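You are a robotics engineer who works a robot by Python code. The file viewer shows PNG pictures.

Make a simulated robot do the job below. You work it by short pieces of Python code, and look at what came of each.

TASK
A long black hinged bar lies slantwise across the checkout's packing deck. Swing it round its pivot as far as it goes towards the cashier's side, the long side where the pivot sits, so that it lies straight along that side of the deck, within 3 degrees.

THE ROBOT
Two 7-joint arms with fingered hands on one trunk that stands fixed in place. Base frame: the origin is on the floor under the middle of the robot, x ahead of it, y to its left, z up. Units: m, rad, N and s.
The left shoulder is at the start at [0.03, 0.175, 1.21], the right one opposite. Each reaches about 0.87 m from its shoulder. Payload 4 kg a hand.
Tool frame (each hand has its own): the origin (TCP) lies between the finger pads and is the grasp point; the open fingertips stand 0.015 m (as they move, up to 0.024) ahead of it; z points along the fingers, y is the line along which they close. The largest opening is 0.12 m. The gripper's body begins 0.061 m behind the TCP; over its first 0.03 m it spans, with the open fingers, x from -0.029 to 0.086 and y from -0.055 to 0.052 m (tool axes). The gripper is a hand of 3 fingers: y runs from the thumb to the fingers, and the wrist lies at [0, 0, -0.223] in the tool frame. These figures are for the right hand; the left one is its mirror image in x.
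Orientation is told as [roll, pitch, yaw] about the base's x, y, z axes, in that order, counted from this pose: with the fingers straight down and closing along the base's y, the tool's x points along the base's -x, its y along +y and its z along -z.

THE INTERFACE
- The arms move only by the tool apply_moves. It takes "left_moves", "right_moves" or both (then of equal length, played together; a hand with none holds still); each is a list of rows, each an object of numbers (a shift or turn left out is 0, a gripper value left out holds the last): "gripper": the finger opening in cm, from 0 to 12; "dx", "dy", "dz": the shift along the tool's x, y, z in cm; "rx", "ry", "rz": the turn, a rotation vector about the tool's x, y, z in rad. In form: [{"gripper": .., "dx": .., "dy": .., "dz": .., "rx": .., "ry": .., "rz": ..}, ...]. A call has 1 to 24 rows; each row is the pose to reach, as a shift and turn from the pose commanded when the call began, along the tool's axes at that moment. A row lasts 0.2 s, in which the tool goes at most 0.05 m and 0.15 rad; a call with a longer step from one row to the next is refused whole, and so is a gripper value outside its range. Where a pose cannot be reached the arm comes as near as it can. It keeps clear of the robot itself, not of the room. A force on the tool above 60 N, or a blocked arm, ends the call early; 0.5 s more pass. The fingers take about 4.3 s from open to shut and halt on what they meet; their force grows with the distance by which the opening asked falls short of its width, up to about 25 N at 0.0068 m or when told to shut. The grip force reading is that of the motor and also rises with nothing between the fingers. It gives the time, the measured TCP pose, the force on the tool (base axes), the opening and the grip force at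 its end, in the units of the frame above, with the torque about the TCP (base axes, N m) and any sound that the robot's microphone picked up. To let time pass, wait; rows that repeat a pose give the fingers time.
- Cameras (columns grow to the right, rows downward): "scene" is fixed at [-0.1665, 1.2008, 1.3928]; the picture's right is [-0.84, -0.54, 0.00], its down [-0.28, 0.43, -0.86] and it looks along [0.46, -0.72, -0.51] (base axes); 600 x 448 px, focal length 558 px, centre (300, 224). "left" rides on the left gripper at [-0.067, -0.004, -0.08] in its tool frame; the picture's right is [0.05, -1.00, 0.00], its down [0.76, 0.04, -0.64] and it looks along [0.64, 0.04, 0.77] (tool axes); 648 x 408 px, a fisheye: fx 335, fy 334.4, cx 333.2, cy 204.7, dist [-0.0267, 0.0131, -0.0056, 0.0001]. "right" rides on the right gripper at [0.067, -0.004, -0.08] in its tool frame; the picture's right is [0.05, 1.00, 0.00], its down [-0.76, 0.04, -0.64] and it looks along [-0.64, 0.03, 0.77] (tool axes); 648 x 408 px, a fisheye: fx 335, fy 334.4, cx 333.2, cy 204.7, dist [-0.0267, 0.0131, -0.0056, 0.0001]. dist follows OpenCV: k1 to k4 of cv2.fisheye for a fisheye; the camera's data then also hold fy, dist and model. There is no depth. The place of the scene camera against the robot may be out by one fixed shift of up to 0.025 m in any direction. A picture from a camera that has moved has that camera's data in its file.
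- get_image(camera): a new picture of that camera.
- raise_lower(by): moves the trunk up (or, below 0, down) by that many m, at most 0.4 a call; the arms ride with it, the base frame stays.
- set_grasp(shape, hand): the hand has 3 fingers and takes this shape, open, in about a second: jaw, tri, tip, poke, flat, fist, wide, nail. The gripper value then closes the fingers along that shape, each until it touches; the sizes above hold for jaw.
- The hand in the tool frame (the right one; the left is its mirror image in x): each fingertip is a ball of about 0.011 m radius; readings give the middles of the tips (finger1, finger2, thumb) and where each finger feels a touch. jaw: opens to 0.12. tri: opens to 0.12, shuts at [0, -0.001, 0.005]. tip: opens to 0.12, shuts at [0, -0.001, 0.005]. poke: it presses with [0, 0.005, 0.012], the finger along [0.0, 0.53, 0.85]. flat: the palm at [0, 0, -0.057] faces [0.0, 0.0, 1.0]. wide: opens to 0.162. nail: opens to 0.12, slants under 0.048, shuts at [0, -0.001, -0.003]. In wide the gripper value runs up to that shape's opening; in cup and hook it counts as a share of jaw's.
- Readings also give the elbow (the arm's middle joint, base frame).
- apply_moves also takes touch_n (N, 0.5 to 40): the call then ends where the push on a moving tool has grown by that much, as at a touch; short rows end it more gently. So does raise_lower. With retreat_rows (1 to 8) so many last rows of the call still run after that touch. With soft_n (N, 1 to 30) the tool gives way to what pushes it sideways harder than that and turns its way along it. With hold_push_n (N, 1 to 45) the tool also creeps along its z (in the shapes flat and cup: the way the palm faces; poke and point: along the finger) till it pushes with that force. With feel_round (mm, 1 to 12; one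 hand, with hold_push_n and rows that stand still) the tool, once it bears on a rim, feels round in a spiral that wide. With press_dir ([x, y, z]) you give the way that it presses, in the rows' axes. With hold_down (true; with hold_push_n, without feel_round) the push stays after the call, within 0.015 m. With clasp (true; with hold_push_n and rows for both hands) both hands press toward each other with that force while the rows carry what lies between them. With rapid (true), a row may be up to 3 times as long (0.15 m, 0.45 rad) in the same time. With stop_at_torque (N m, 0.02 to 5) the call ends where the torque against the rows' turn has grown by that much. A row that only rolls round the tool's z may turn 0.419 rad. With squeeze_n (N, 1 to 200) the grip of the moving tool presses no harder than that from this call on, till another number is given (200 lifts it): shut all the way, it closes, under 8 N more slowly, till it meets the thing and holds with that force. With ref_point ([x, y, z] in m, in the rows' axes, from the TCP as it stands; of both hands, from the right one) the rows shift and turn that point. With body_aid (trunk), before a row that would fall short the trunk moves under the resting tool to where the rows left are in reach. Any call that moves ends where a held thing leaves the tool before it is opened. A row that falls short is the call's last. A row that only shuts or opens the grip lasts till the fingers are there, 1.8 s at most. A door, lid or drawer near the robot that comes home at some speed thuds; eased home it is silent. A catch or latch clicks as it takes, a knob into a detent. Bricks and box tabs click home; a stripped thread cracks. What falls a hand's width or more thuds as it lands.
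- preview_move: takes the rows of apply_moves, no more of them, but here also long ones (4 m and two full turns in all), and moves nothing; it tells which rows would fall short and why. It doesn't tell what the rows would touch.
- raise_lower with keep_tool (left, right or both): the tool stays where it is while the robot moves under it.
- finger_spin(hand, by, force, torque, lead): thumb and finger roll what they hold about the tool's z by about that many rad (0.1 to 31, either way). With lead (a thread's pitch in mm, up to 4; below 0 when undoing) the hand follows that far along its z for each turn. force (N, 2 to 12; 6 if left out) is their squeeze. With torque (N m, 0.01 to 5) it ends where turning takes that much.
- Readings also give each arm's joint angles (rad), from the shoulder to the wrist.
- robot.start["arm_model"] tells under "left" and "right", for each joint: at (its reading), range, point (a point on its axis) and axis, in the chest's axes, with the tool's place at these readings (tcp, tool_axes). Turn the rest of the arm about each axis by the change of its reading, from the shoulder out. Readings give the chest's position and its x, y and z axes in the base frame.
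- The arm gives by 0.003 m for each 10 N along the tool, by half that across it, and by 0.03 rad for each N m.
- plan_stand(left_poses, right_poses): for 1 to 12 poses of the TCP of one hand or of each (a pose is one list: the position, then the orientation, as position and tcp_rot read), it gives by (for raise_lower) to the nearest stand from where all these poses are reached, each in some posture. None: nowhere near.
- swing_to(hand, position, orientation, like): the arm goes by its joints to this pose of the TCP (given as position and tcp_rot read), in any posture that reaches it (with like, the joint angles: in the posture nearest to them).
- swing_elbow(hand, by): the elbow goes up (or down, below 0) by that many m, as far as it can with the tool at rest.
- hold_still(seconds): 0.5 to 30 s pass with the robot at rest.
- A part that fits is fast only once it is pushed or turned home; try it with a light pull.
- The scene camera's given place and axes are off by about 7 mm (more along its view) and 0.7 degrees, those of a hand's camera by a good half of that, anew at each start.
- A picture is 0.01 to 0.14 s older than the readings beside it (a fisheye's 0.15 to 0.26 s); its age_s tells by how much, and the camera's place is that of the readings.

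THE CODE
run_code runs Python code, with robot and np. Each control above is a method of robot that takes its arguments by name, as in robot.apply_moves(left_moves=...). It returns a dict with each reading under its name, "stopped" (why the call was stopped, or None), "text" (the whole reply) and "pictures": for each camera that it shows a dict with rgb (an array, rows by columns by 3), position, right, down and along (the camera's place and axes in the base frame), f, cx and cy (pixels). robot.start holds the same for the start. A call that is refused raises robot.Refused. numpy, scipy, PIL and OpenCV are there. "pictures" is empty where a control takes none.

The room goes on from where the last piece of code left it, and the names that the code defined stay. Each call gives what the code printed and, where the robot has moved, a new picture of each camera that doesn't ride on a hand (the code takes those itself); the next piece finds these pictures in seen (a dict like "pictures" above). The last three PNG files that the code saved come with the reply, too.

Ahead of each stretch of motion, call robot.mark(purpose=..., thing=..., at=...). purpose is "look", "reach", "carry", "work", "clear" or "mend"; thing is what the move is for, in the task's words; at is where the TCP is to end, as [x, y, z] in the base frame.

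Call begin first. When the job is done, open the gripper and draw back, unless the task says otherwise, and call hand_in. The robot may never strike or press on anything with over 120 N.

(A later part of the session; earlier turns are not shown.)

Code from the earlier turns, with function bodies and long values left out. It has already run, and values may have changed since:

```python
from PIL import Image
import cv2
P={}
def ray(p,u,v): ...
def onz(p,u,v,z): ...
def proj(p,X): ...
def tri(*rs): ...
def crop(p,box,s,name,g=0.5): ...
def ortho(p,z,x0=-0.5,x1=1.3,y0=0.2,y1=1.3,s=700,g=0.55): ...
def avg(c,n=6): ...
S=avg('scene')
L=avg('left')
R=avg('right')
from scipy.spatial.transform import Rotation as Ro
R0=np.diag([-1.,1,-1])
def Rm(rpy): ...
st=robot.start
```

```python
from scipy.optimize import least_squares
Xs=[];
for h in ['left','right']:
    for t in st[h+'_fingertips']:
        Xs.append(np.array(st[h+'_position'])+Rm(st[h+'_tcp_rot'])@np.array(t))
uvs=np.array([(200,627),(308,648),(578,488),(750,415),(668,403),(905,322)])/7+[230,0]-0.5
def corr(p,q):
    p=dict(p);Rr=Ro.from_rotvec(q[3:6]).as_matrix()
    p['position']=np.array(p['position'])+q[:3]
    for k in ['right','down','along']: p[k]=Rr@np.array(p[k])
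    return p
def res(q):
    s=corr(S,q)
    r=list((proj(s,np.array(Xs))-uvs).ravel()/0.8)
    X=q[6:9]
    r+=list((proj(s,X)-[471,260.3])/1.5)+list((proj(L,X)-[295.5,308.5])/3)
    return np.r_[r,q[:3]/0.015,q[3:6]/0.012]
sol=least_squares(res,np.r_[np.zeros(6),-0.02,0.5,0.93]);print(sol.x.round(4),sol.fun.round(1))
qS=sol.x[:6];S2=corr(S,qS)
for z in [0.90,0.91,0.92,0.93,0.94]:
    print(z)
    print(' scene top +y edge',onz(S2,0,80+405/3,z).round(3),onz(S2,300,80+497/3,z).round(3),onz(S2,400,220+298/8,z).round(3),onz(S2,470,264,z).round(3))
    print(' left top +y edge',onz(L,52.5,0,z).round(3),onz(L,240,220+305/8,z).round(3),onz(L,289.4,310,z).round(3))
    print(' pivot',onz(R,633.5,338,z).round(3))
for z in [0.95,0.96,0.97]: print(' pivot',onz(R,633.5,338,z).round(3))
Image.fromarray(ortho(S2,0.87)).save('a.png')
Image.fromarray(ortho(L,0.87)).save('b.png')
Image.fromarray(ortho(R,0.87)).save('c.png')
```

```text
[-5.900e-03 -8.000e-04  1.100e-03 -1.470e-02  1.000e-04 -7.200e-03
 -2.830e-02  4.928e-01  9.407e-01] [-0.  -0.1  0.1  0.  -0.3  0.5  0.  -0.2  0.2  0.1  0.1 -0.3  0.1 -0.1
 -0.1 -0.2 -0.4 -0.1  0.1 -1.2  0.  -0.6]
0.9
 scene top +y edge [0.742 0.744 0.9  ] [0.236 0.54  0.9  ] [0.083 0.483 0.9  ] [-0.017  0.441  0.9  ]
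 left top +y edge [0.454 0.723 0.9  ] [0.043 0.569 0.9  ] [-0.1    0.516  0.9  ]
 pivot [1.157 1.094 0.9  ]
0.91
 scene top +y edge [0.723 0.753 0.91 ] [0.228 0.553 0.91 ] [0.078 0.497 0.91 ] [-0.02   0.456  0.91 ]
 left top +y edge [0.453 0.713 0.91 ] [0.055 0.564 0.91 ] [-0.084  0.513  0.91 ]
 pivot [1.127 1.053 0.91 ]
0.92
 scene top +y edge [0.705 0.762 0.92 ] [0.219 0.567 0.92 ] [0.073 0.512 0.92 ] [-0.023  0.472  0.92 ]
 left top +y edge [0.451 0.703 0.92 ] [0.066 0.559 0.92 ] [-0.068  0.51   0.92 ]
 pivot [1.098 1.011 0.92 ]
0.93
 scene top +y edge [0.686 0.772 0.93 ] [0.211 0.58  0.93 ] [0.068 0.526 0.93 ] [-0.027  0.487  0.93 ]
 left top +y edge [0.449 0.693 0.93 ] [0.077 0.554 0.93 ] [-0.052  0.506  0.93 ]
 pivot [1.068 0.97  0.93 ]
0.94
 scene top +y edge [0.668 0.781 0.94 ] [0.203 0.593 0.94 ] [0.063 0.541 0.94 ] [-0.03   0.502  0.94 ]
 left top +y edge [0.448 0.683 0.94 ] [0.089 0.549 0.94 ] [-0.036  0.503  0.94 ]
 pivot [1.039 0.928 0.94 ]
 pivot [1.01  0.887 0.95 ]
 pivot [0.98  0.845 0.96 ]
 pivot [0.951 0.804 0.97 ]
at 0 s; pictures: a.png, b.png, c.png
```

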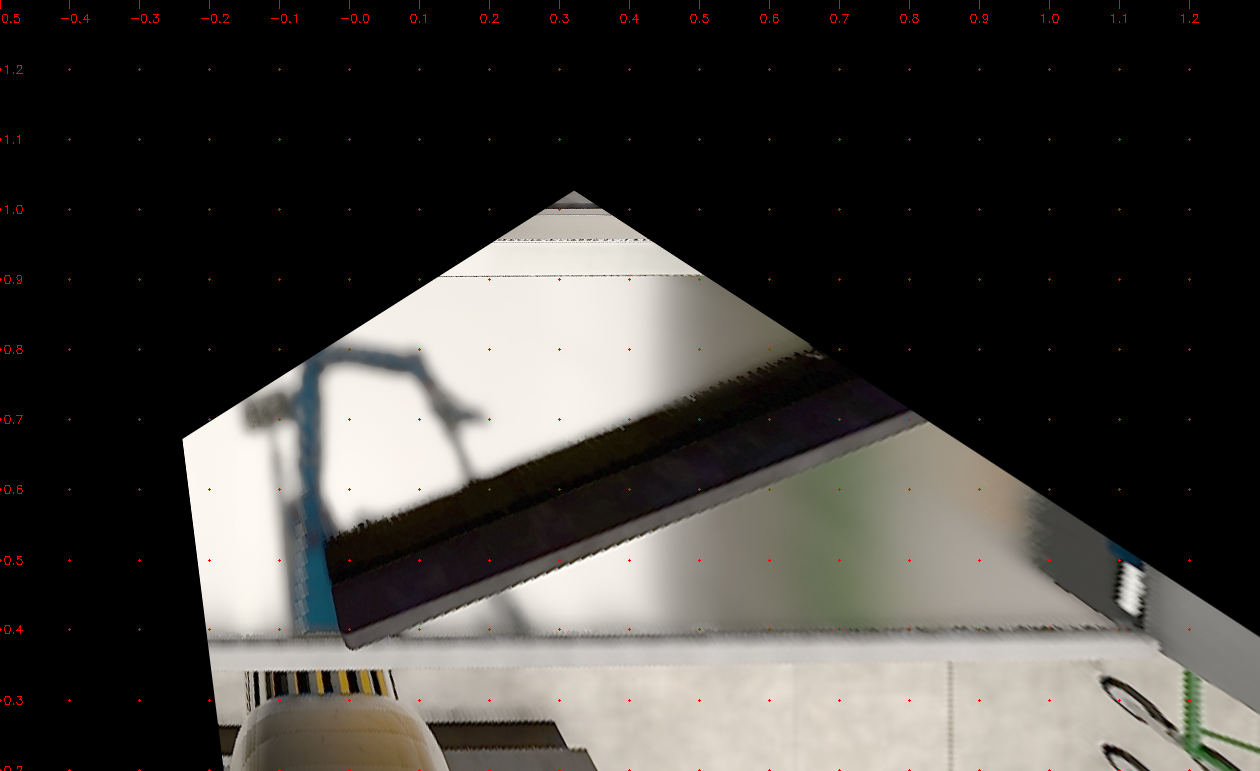

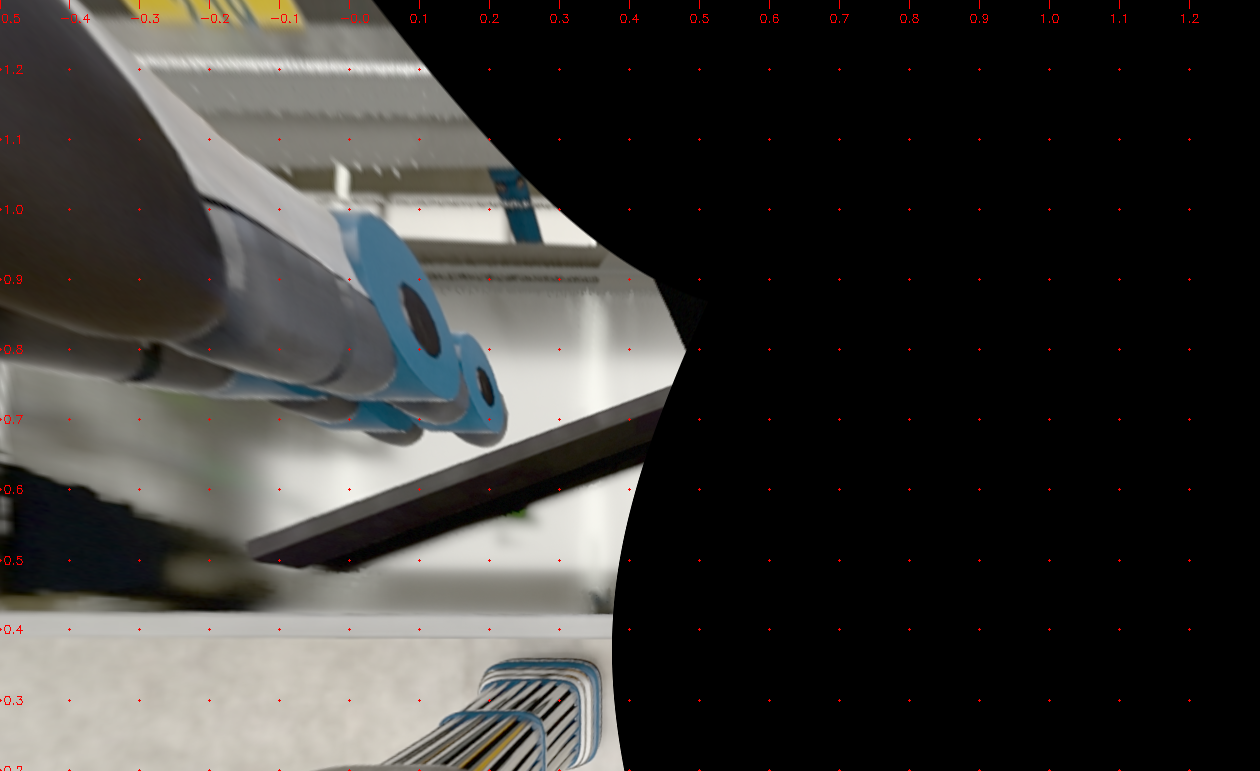

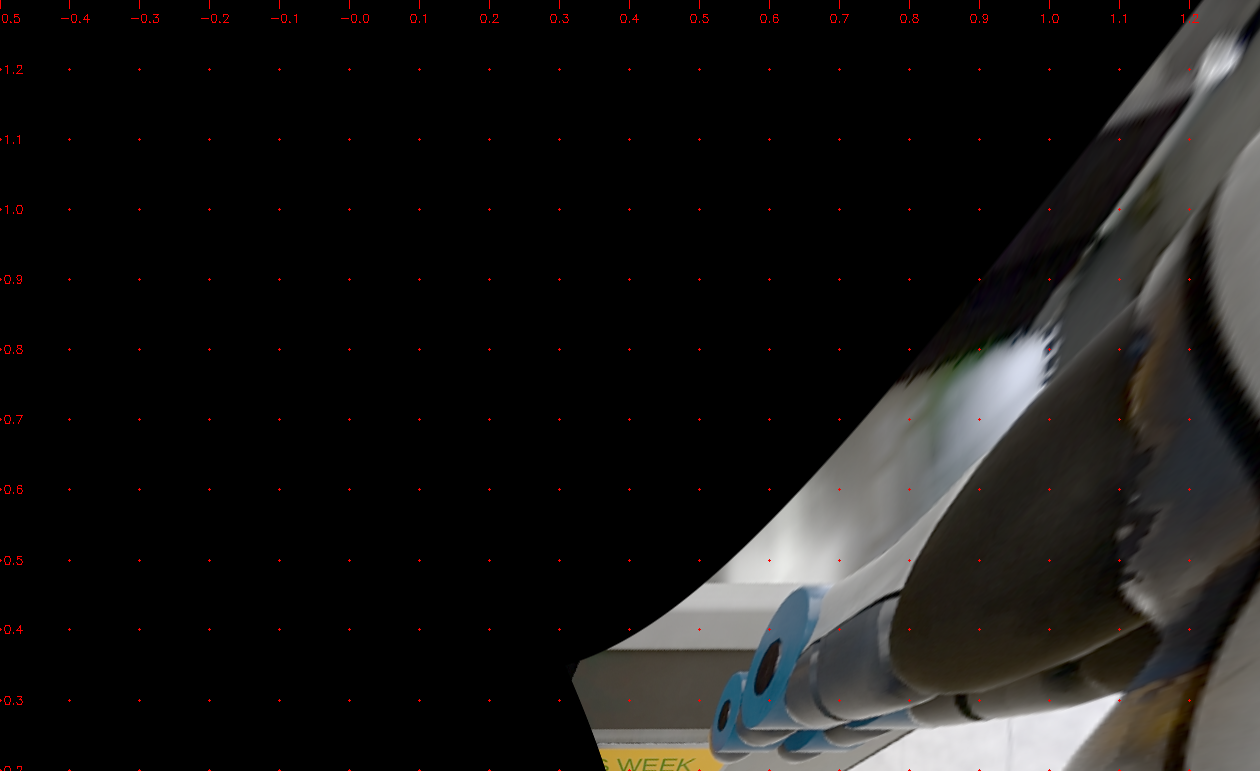

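```python
def z_at_plane(p,u,v,A,n):
    o,d=ray(p,u,v); t=((np.array(A)-o[:2])@n)/(d[:2]@n); return o+t*d
a0=np.radians(21.3); n=np.array([-np.sin(a0),np.cos(a0)])
A=np.array([-0.03,0.503])
for nm,uv in dict(top=(400+480/8,220+347/8),bot=(400+480/8,220+546/8),refl=(400+440/8,220+742/8),top2=(100,80+435/3),bot2=(100,80+507/3),refl2=(100,80+570/3)).items():
    print(nm,z_at_plane(S2,uv[0]-.5,uv[1]-.5,A,n).round(3))
PIV=np.array([1.02,0.90])
def pose(a,tilt,off,z,r=0.90):
    # fingertip-ball middle is 'off' behind the bar's centre line at radius r, height z
    u=np.array([-np.cos(a),-np.sin(a)]);n=np.array([-np.sin(a),np.cos(a)])
    Rt=Ro.from_euler('xyz',[tilt,0,a]).as_matrix()@R0
    c=np.r_[PIV+r*u-off*n,z]
    return c-Rt@np.array([0,0.009,0.008]),Rt
def rows(cur,poses,grip=None):
    p0,Rc=cur;out=[]
    for i,(p,Rt) in enumerate(poses):
        d=Rc.T@(p-p0)*100; rv=Ro.from_matrix(Rc.T@Rt).as_rotvec()
        r=dict(dx=d[0],dy=d[1],dz=d[2],rx=rv[0],ry=rv[1],rz=rv[2])
        if grip is not None: r['gripper']=grip[i] if hasattr(grip,'__len__') else grip
        out.append({k:float(v) for k,v in r.items()})
    return out
cur=(np.array(st['left_position']),Rm(st['left_tcp_rot']))
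for tl in [30,35,40]:
    ps=[pose(a0,np.radians(20),0.07,0.98),pose(a0,np.radians(20),0.04,0.922)]+[pose(a0*(1-s),np.radians(20+(tl-20)*s),0.021,0.922) for s in np.linspace(0,1.08,10)]
    print(tl,ps[0][0].round(3),ps[-1][0].round(3),ps[-1][1][:,2].round(2))
    print(robot.preview_move(left_moves=rows(cur,ps))['text'])
```

```text
top [-0.016  0.508  0.94 ]
bot [-0.022  0.506  0.897]
refl [-0.022  0.506  0.85 ]
top2 [0.508 0.713 0.939]
bot2 [0.516 0.716 0.892]
refl2 [0.524 0.719 0.849]
30 [0.211 0.497 0.984] [0.119 0.894 0.924] [ 0.02  0.51 -0.86]
every row is in reach
left fingertips at the last pose, as now bent (base frame): [[0.135, 0.957, 0.956], [0.105, 0.958, 0.956], [0.117, 0.834, 0.885]]
35 [0.211 0.497 0.984] [0.119 0.894 0.923] [ 0.02  0.59 -0.81]
every row is in reach
left fingertips at the last pose, as now bent (base frame): [[0.135, 0.954, 0.961], [0.105, 0.955, 0.961], [0.117, 0.838, 0.878]]
40 [0.211 0.497 0.984] [0.119 0.894 0.922] [ 0.02  0.66 -0.75]
every row is in reach
left fingertips at the last pose, as now bent (base frame): [[0.135, 0.95, 0.965], [0.105, 0.951, 0.965], [0.117, 0.842, 0.872]]
at 0 s; pictures: scene
```

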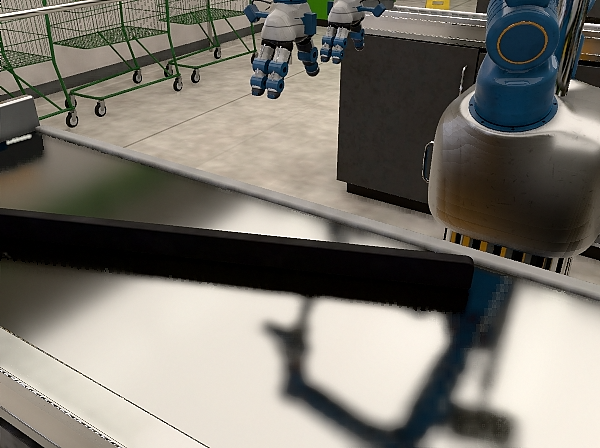

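```python
from scipy.spatial.transform import Slerp
def interp(A,B,n,ease=True):
    sl=Slerp([0,1],Ro.from_matrix([A[1],B[1]]));out=[]
    for i in range(1,n+1):
        s=i/n
        if ease: s=s*s*(3-2*s)
        out.append((A[0]+(B[0]-A[0])*s,sl(s).as_matrix()))
    return out
def show(r):
    for k in ['stopped','time','left_position','left_tcp_rot','left_force','left_wrist_torque','left_width','left_gripper_force','left_fingertips','left_joint angles','left_elbow','chest position']: print(k,r.get(k))
    for l in r['text'].split('\n'):
        if 'touch' in l or 'sound' in l or 'short' in l: print(l)
tgt=pose(a0,np.radians(20),0.06,0.975)
N=18
robot.mark(purpose='reach',thing='long black hinged bar',at=[float(v) for v in pose(a0,np.radians(20),0.03,0.925)[0]])
r=robot.apply_moves(left_moves=rows(cur,interp(cur,tgt,N),[max(0,12*(1-(i+1)/(N-2))) for i in range(N)]))
cur=tgt;show(r)
L1=avg('left');S1=corr(avg('scene'),qS)
crop(L1,(0,0,648,408),2,'a.png',0.6)
crop(S1,(240,100,440,300),5,'b.png',0.6)
Image.fromarray(ortho(L1,0.94,-0.2,0.5,0.35,0.85,1700)).save('c.png')
```

```text
stopped None
time 4.1
left_position [0.2077, 0.5066, 0.9791]
left_tcp_rot [0.345, -0.004, 0.369]
left_force [0.6, -0.2, -0.4]
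left_wrist_torque [-0.01, -0.01, 0.01]
left_width 0.0
left_gripper_force 16.4
left_fingertips [[-0.0147, 0.009, 0.0067], [0.0141, 0.0082, 0.0077], [-0.0008, -0.0107, 0.0034]]
left_joint angles [0.295, 0.354, -0.677, 2.288, -1.222, 0.304, 2.211]
left_elbow [0.1595, 0.339, 1.4728]
chest position [-0.0005, 0.0006, 1.2099]
at 4 s; pictures: scene, a.png, b.png, c.png
```

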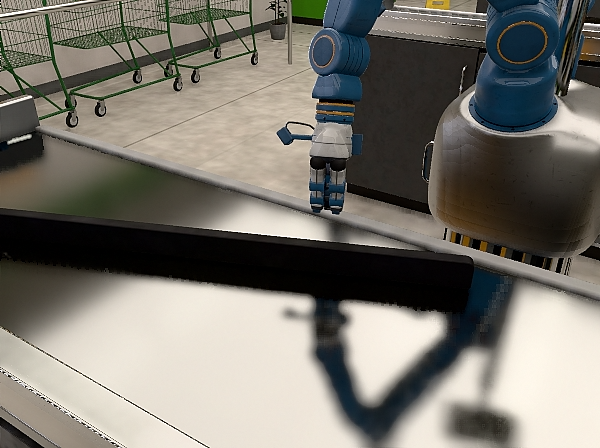

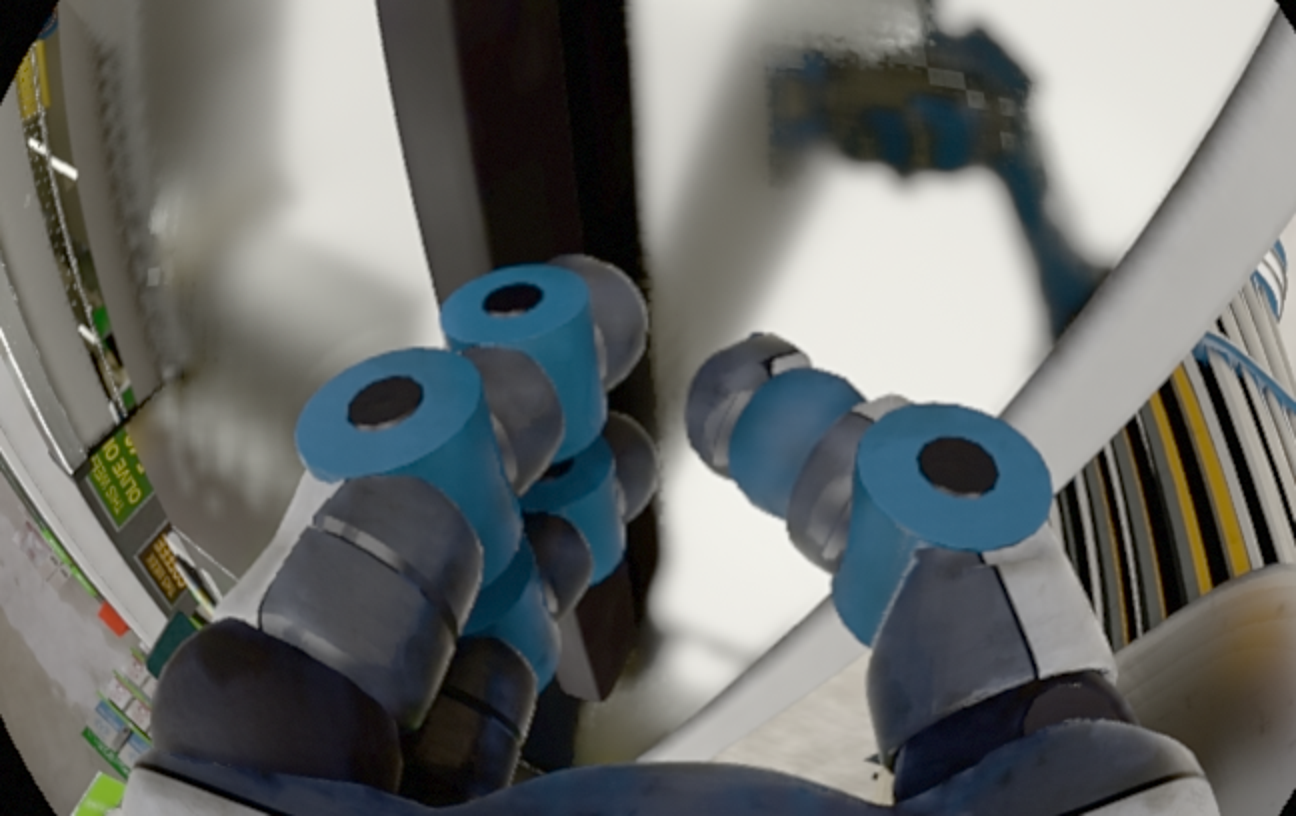

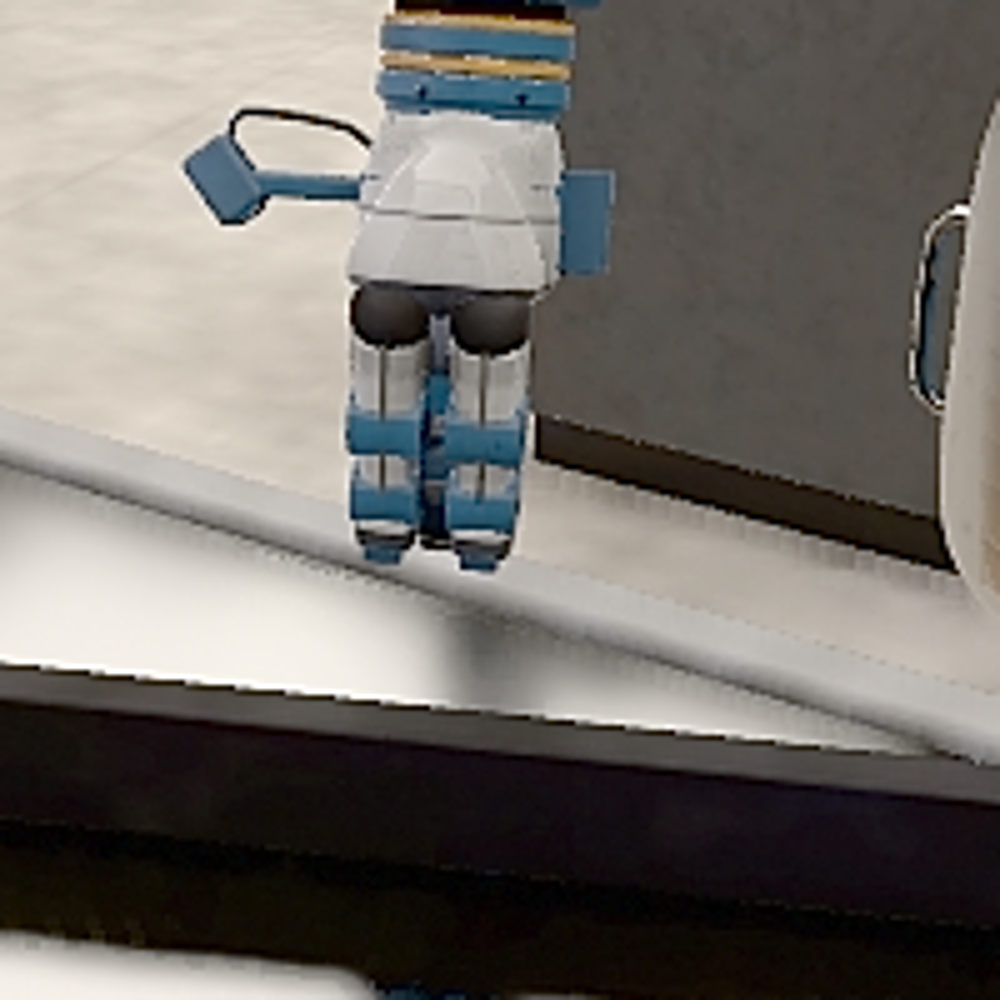

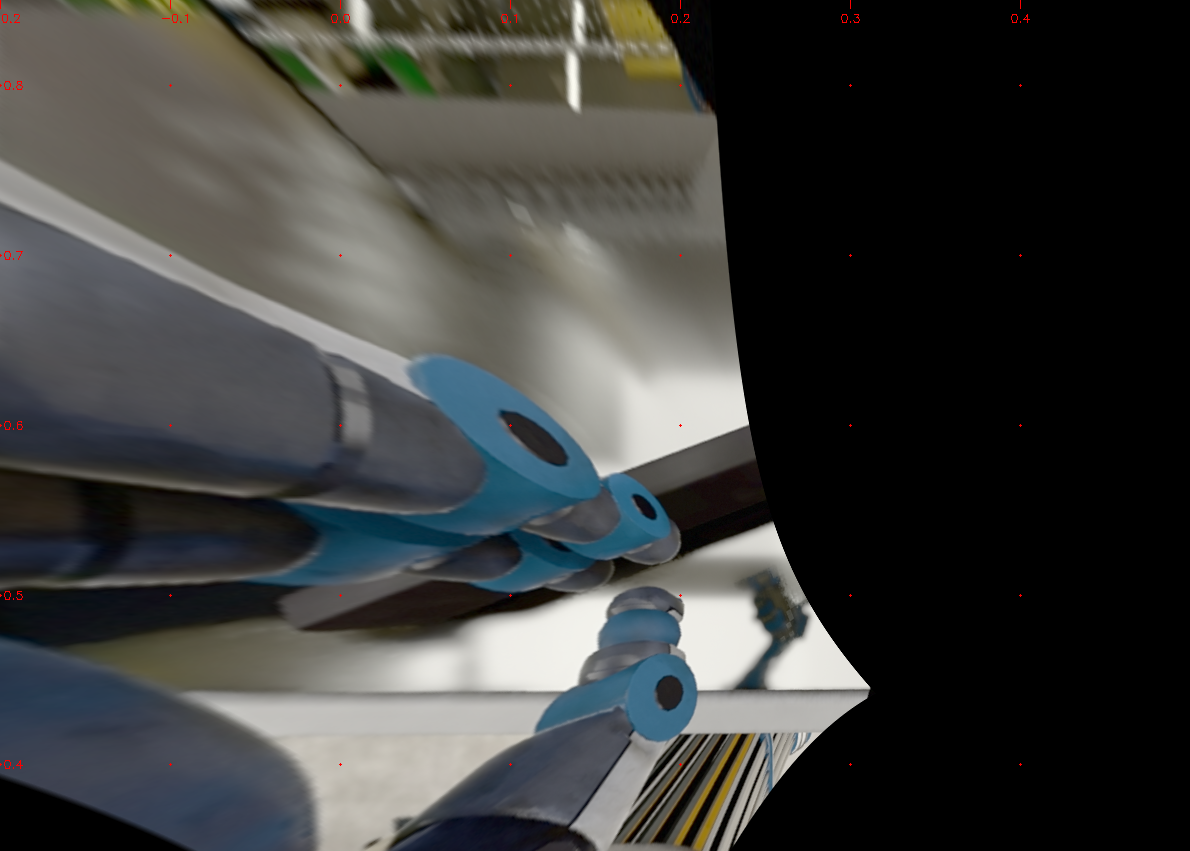

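```python
print('end -y corner',tri(ray(L,302.5,307.5),ray(L1,300,350.5),ray(S2,469.5,256)))
print('end (hand cam only)',tri(ray(L,302.5,307.5),ray(L1,300,350.5)))
for z in [0.93,0.935,0.94,0.945]:
    f=lambda X:round(float((X[:2]-PIV)@n),4)
    print(z,'far edge',f(onz(L1,188,0,z)),f(onz(L1,215,140,z)),'|',f(onz(L,52.5,0,z)),f(onz(L,240,258.1,z)),'|',f(onz(S2,299.5,245.2,z)),'near edge',f(onz(L1,226,0,z)),f(onz(L1,245,132,z)))
Anear=onz(L1,235,75,0.938)[:2]
print('bottom',z_at_plane(L1,283,50,Anear,n),'refl',z_at_plane(L1,316,50,Anear,n))
pT=np.array(r['left_position']);RT=Rm(r['left_tcp_rot'])
def intool(u,v,x):
    o,d=ray(L1,u,v);o=RT.T@(o-pT);d=RT.T@d;return (o+d*(x-o[0])/d[0]).round(4)
print('f distal',intool(256,149,-0.026),intool(221,158,-0.026),'f mid',intool(192,200,-0.028),intool(148,216,-0.028),'thumb',intool(479,232,-0.015),intool(526,245,-0.015))
```

```text
end -y corner (array([-0.02348628,  0.48094943,  0.94111042]), [np.float64(0.0018388490320917815), np.float64(0.0008622756397728106), np.float64(0.0017388794461940904)])
end (hand cam only) (array([-0.02742528,  0.48060953,  0.93998501]), [np.float64(0.0009777735834031514), np.float64(0.0009777735834030953)])
0.93 far edge 0.013 0.0151 | 0.0143 0.0198 | -0.0055 near edge -0.0093 -0.0069
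0.935 far edge 0.0083 0.0103 | 0.01 0.0154 | 0.0022 near edge -0.0131 -0.0108
0.94 far edge 0.0036 0.0055 | 0.0057 0.011 | 0.01 near edge -0.0169 -0.0147
0.945 far edge -0.0011 0.0007 | 0.0013 0.0065 | 0.0177 near edge -0.0207 -0.0186
bottom [0.21071082 0.5696986  0.89230058] refl [0.20010092 0.56556197 0.84735673]
f distal [-0.026   0.0169 -0.0091] [-0.026   0.0255 -0.0121] f mid [-0.028   0.0261 -0.031 ] [-0.028   0.0351 -0.0354] thumb [-0.015  -0.0345 -0.0305] [-0.015  -0.045  -0.0357]
at 4 s; pictures: none, as the robot has not moved
```

```python
ZB=0.923
tgt=pose(a0,np.radians(25),0.034,ZB)
robot.mark(purpose='reach',thing='long black hinged bar',at=[float(v) for v in tgt[0]])
r=robot.apply_moves(left_moves=rows(cur,interp(cur,tgt,6)));cur=tgt;show(r)
def arc(a): return pose(a,np.radians(25+6*(1-a/a0)),0.027,ZB)
if r['stopped'] is None and np.linalg.norm(r['left_force'])<5:
    robot.mark(purpose='work',thing='long black hinged bar',at=[float(v) for v in arc(0)[0]])
    a1=a0-np.radians(1.5); tgt=arc(a1)
    r=robot.apply_moves(left_moves=rows(cur,interp(cur,tgt,6,False)),touch_n=20);show(r)
    cur=tgt
L2=avg('left',3);crop(L2,(0,0,648,408),2,'a.png',0.6)
```

```text
stopped None
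time 5.8
left_position [0.1987, 0.53, 0.9261]
left_tcp_rot [0.429, -0.002, 0.369]
left_force [-1.2, -0.5, -0.4]
left_wrist_torque [0.02, 0.0, 0.01]
left_width 0.0
left_gripper_force 2.7
left_fingertips [[-0.0174, 0.0042, 0.0047], [0.0171, 0.004, 0.005], [-0.0012, -0.0071, 0.0031]]
left_joint angles [0.401, 0.567, -0.646, 2.238, -1.868, 0.262, 2.902]
left_elbow [0.21, 0.3582, 1.4245]
chest position [-0.0007, 0.0006, 1.2098]
stopped None
time 7.7
left_position [0.187, 0.5587, 0.9253]
left_tcp_rot [0.44, 0.001, 0.343]
left_force [0.4, -1.6, 0.4]
left_wrist_torque [-0.01, 0.01, 0.03]
left_width 0.0
left_gripper_force 2.7
left_fingertips [[-0.0174, 0.0042, 0.0047], [0.0171, 0.004, 0.005], [-0.0012, -0.0071, 0.0031]]
left_joint angles [0.569, 0.538, -0.532, 2.185, -1.868, 0.288, 2.78]
left_elbow [0.1857, 0.3814, 1.4196]
chest position [-0.0007, 0.0005, 1.2097]
left_touch: [-, [0.0148, 0.0221, -0.006], -]
at 9 s; pictures: scene, a.png
```

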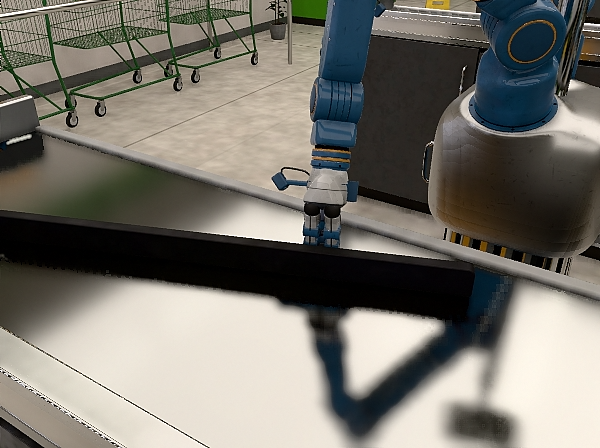

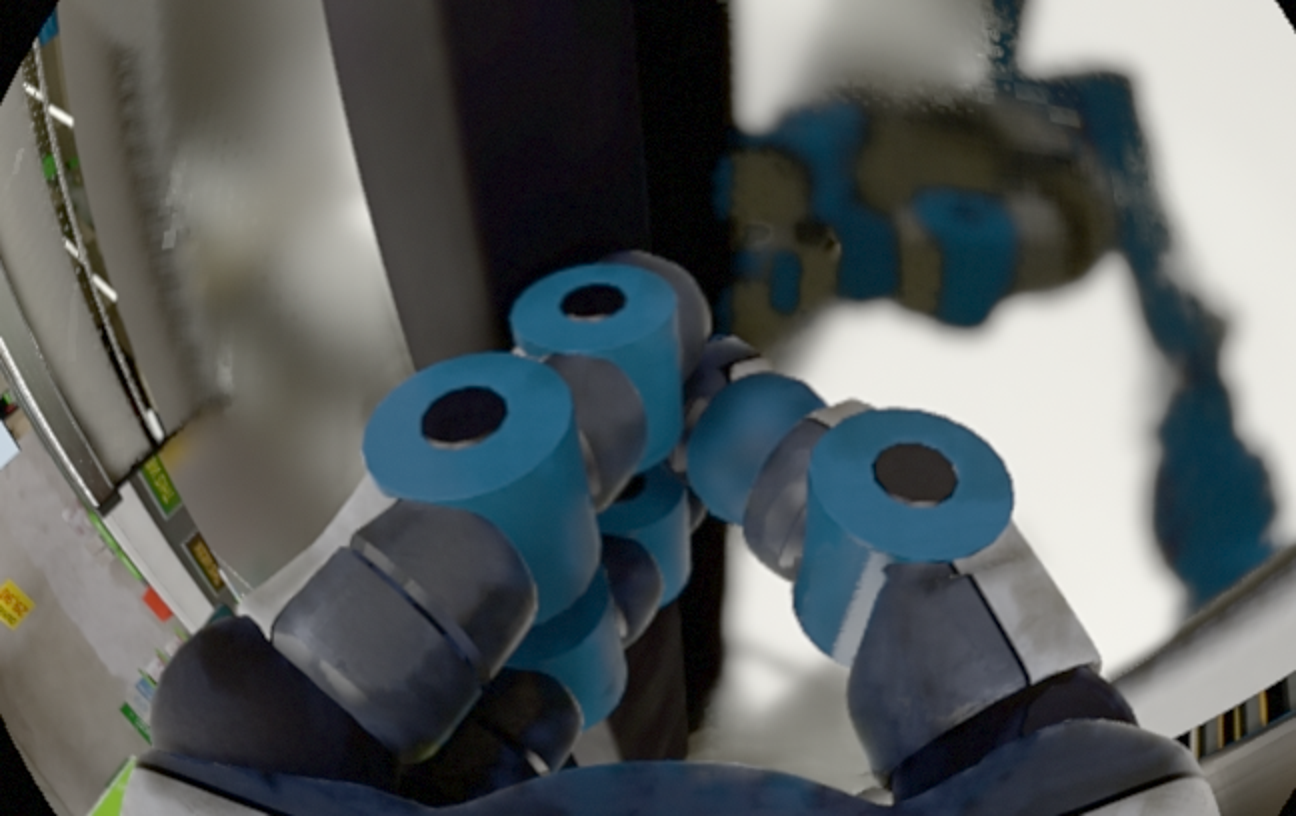

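```python
def arc(a):
    s=(a1-a)/a1
    return pose(a,np.radians(25+6*(1-a/a0)),0.027,ZB-0.004*min(1,s*5))
a2=np.radians(2.5)
N=24
v=np.minimum(1,np.minimum((np.arange(N)+.5)/3,(N-np.arange(N)-.5)/6)); ss=np.cumsum(v)/v.sum()
ps=[arc(a1+(a2-a1)*s) for s in ss]
rw=rows(cur,ps)
pv=robot.preview_move(left_moves=rw)['text'];print(pv)
if 'every row is in reach' in pv:
    robot.mark(purpose='work',thing='long black hinged bar',at=[float(v) for v in arc(0)[0]])
    r=robot.apply_moves(left_moves=rw);show(r);cur=ps[-1]
    L3=avg('left',3);crop(L3,(0,0,648,408),2,'a.png',0.6)
    S3=corr(avg('scene',3),qS)
    Image.fromarray(ortho(S3,0.94,-0.2,0.8,0.5,1.1,1200)).save('b.png')
```

```text
every row is in reach
left fingertips at the last pose, as now bent (base frame): [[0.138, 0.83, 0.918], [0.104, 0.828, 0.919], [0.122, 0.818, 0.915]]
stopped None
time 16.1
left_position [0.1221, 0.8229, 0.9217]
left_tcp_rot [0.528, -0.001, 0.047]
left_force [-0.5, -0.2, 0.5]
left_wrist_torque [0.01, 0.01, -0.01]
left_width 0.0
left_gripper_force 2.3
left_fingertips [[-0.0175, 0.0051, 0.0057], [0.0171, 0.0056, 0.006], [-0.0012, -0.0071, 0.0031]]
left_joint angles [0.951, 0.922, -0.808, 1.302, -2.025, -0.36, 2.613]
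left_elbow [0.1713, 0.4678, 1.2954]
chest position [0.0016, 0.0, 1.208]
at 18 s; pictures: scene, a.png, b.png
```

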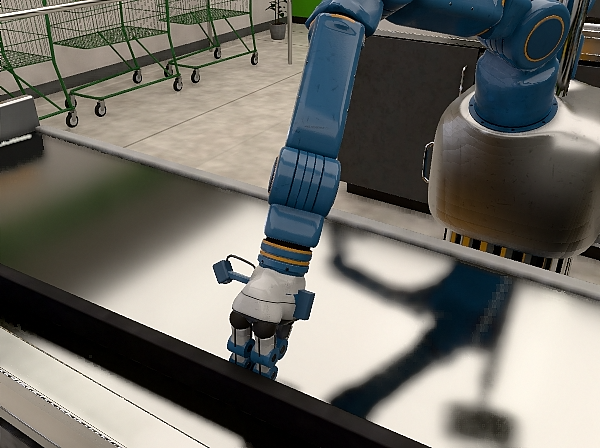

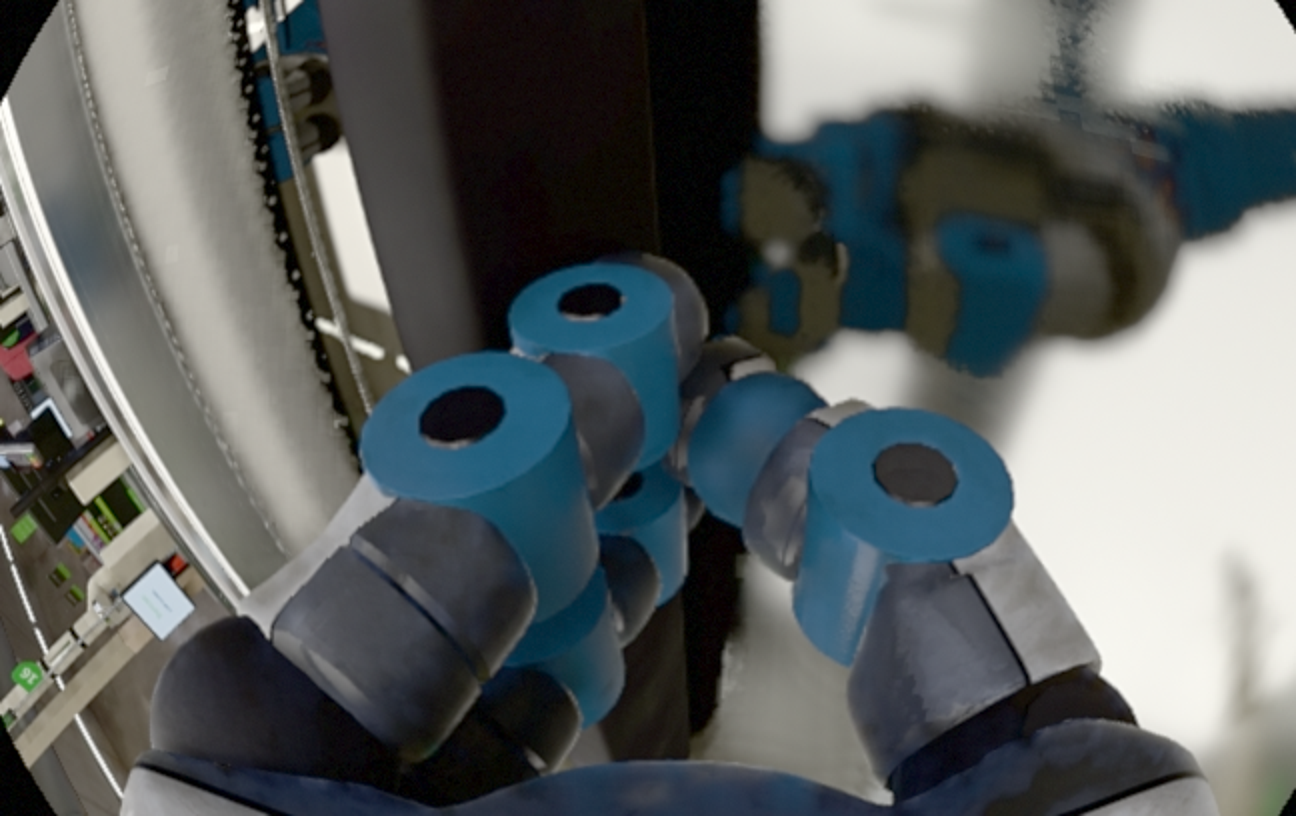

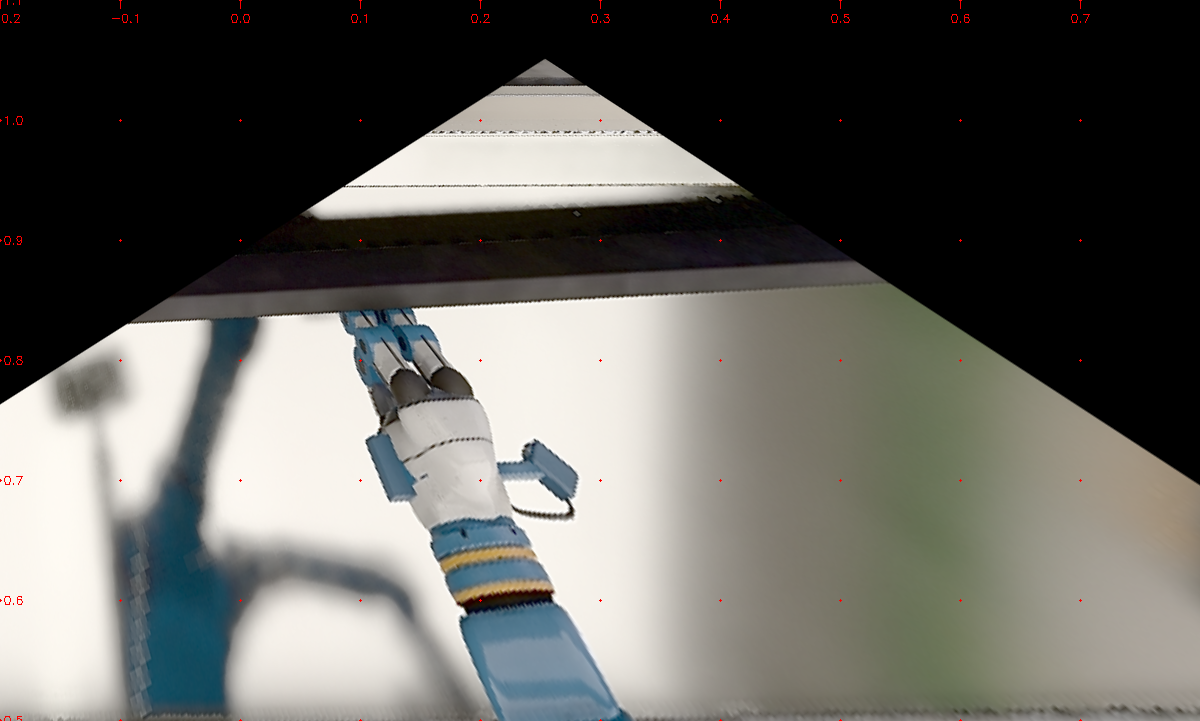

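```python
a3=np.radians(-1.5)
ps=[arc(a) for a in np.linspace(a2,a3,21)[1:]]
rw=rows(cur,ps)
pv=robot.preview_move(left_moves=rw)['text'];print(pv)
if 'every row is in reach' in pv:
    robot.mark(purpose='work',thing='long black hinged bar',at=[float(v) for v in arc(np.radians(-0.3))[0]])
    r=robot.apply_moves(left_moves=rw,touch_n=6);print(r['text'])
    L4=avg('left',3);crop(L4,(0,0,648,408),2,'a.png',0.6)
    S4=corr(avg('scene',3),qS)
    Image.fromarray(ortho(S4,0.94,-0.2,0.8,0.5,1.1,1200)).save('b.png')
```

```text
every row is in reach
left fingertips at the last pose, as now bent (base frame): [[0.136, 0.892, 0.918], [0.102, 0.893, 0.918], [0.118, 0.881, 0.915]]
time: 24.5
left_position: [0.1185, 0.8657, 0.9211]
left_tcp_rot: [0.543, 0.001, -0.012]
left_force: [-0.1, -3.6, 1.3]
left_wrist_torque: [0.02, 0.0, -0.01]
left_width: 0.0
left_gripper_force: 3.8
left_shape: jaw
left_fingertips: [[-0.0172, 0.0036, 0.005], [0.0164, 0.005, 0.0048], [0.0002, -0.0085, 0.003]]
left_touch: [[-0.0157, 0.0191, -0.0005], [0.0164, 0.0185, 0.0006], -]
left_joint angles: [1.052, 1.033, -0.836, 1.033, -2.082, -0.478, 2.7]
left_elbow: [0.1545, 0.4826, 1.2572]
right_position: [0.4479, 0.0022, 1.086]
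right_tcp_rot: [0.002, 0.0, 0.0]
right_force: [0.8, -0.4, -0.4]
right_wrist_torque: [-0.03, 0.0, -0.01]
right_width: 0.1199
right_gripper_force: 0.0
right_shape: jaw
right_fingertips: [[0.0151, 0.0698, 0.0042], [-0.0151, 0.0696, 0.005], [-0.0008, -0.0719, 0.0024]]
right_joint angles: [-0.408, 0.667, 0.054, 1.758, -0.44, 0.925, -0.815]
right_elbow: [0.245, -0.1684, 1.467]
left joints allow a turn about the tool's z of: [6.109, -0.349]
trunk travel left (down, up): [-0.272, 0.268]
chest position: [0.0001, -0.0012, 1.2097]
chest axes: [[1.0, 0.0, -0.0003], [0.0, 1.0, 0.0004], [0.0003, -0.0004, 1.0]]
stopped in row 17 (left hand): the force on the tool changed by as much as was asked; the commanded pose now lies on the row's line, as far along as the tool got
at 27 s; pictures: scene, a.png, b.png
```

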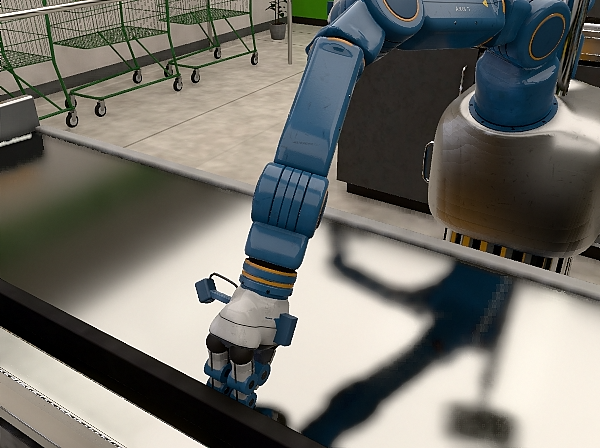

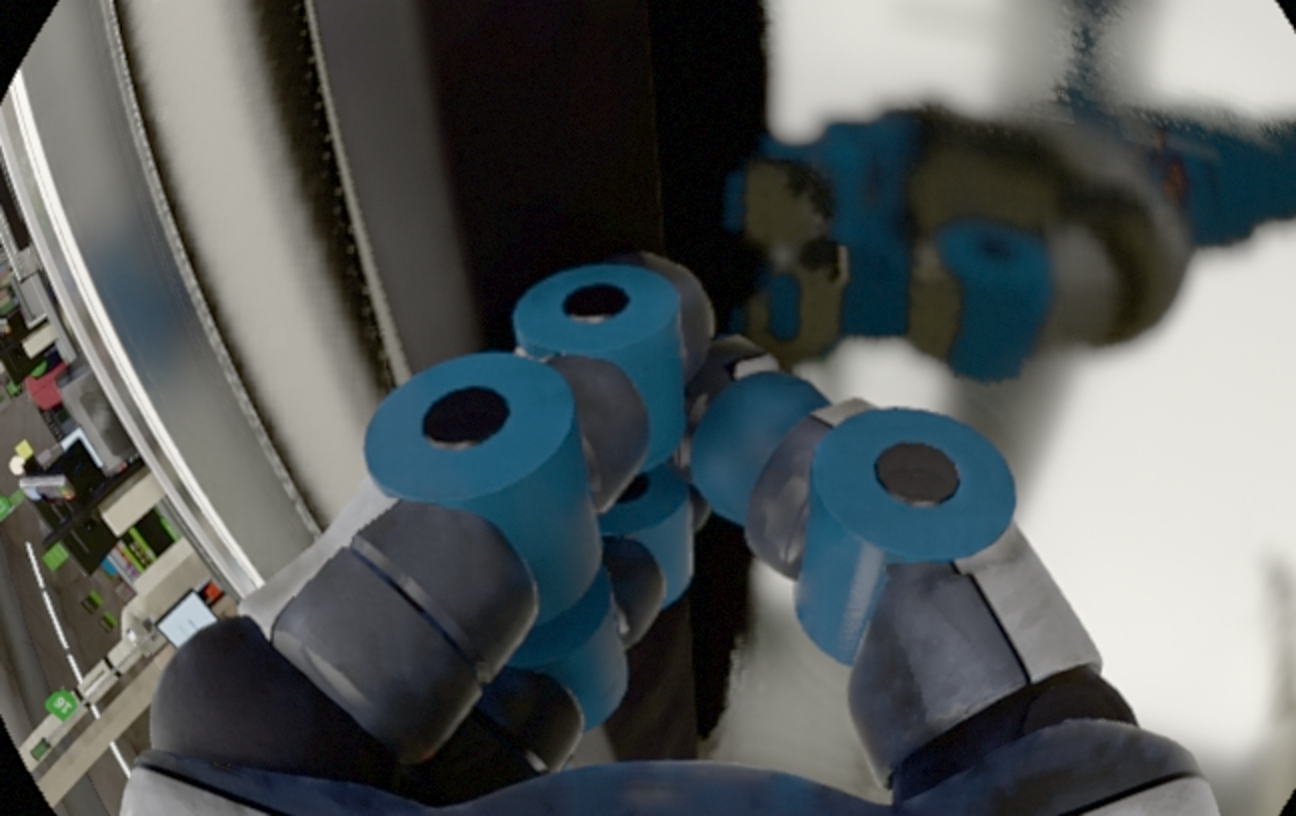

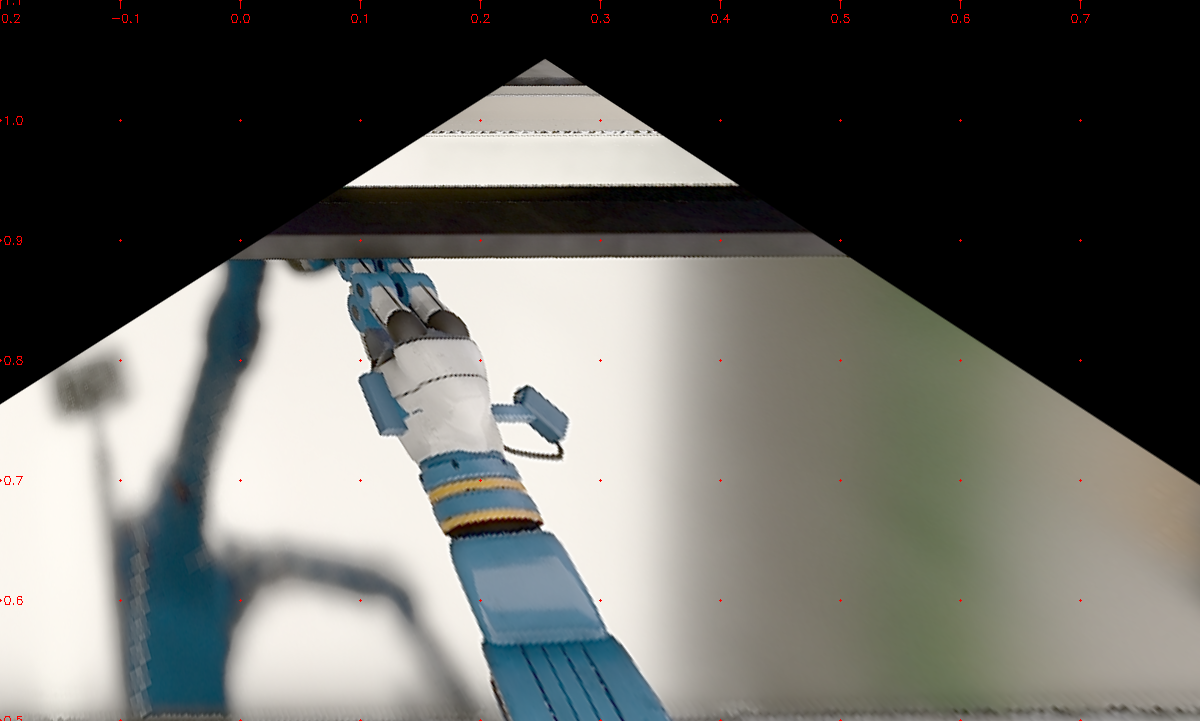

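```python
cur=(np.array(r['left_position']),Rm(r['left_tcp_rot']))
tgt=(np.array([0.15,0.68,1.07]),Rm([np.radians(25),0,0]))
N=20
ps=interp(cur,tgt,N)
g=[float(np.clip(12*(i-2)/(N-3),0,12)) for i in range(N)]
rw=rows(cur,ps,g)
pv=robot.preview_move(left_moves=rw)['text'];print(pv)
if 'every row is in reach' in pv:
    robot.mark(purpose='clear',thing='long black hinged bar',at=[float(v) for v in tgt[0]])
    r=robot.apply_moves(left_moves=rw);show(r);cur=tgt
    L5=avg('left',3);crop(L5,(0,0,648,408),2,'a.png',0.6)
    S5=corr(avg('scene',3),qS)
    Image.fromarray(ortho(S5,0.94,-0.2,0.8,0.5,1.1,1200)).save('b.png')
    def edges(p):
        xs=np.arange(0.11,0.39,0.005);out=[]
        for (ya,yb,sg) in [(0.87,0.897,-1),(0.935,0.96,1)]:
            ys=np.arange(ya,yb,0.0002);X,Y=np.meshgrid(xs,ys)
            uv=proj(p,np.stack([X,Y,np.full_like(X,0.94)],-1)).astype(np.float32)
            im=cv2.remap(p['rgb'].mean(2).astype(np.float32),uv[...,0],uv[...,1],cv2.INTER_LINEAR)
            e=ys[np.argmax(sg*np.gradient(cv2.GaussianBlur(im,(1,9),2),axis=0),0)]
            k=np.polyfit(xs,e,1);out.append((round(np.degrees(k[0]),2),round(np.polyval(k,0.25),4)))
        return out
    print('bar edge, deck side (deg, y):',edges(S5))
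```

```text
every row is in reach
left fingertips at the last pose, as now bent (base frame): [[0.167, 0.687, 1.067], [0.133, 0.687, 1.067], [0.15, 0.676, 1.064]]
stopped None
time 33.6
left_position [0.1503, 0.6811, 1.0703]
left_tcp_rot [0.438, -0.007, -0.001]
left_force [-0.8, 0.8, -0.3]
left_wrist_torque [-0.02, -0.03, 0.0]
left_width 0.0935
left_gripper_force 0.0
left_fingertips [[-0.0154, 0.0539, 0.0057], [0.0148, 0.054, 0.0057], [-0.0002, -0.0569, 0.003]]
left_joint angles [0.22, 0.517, -1.356, 1.892, -2.243, -0.435, 2.679]
left_elbow [0.1872, 0.3413, 1.4541]
chest position [0.0007, -0.0005, 1.2089]
bar edge, deck side (deg, y): [(np.float64(0.29), np.float64(0.8854)), (np.float64(0.18), np.float64(0.9462))]
at 34 s; pictures: scene, a.png, b.png
```

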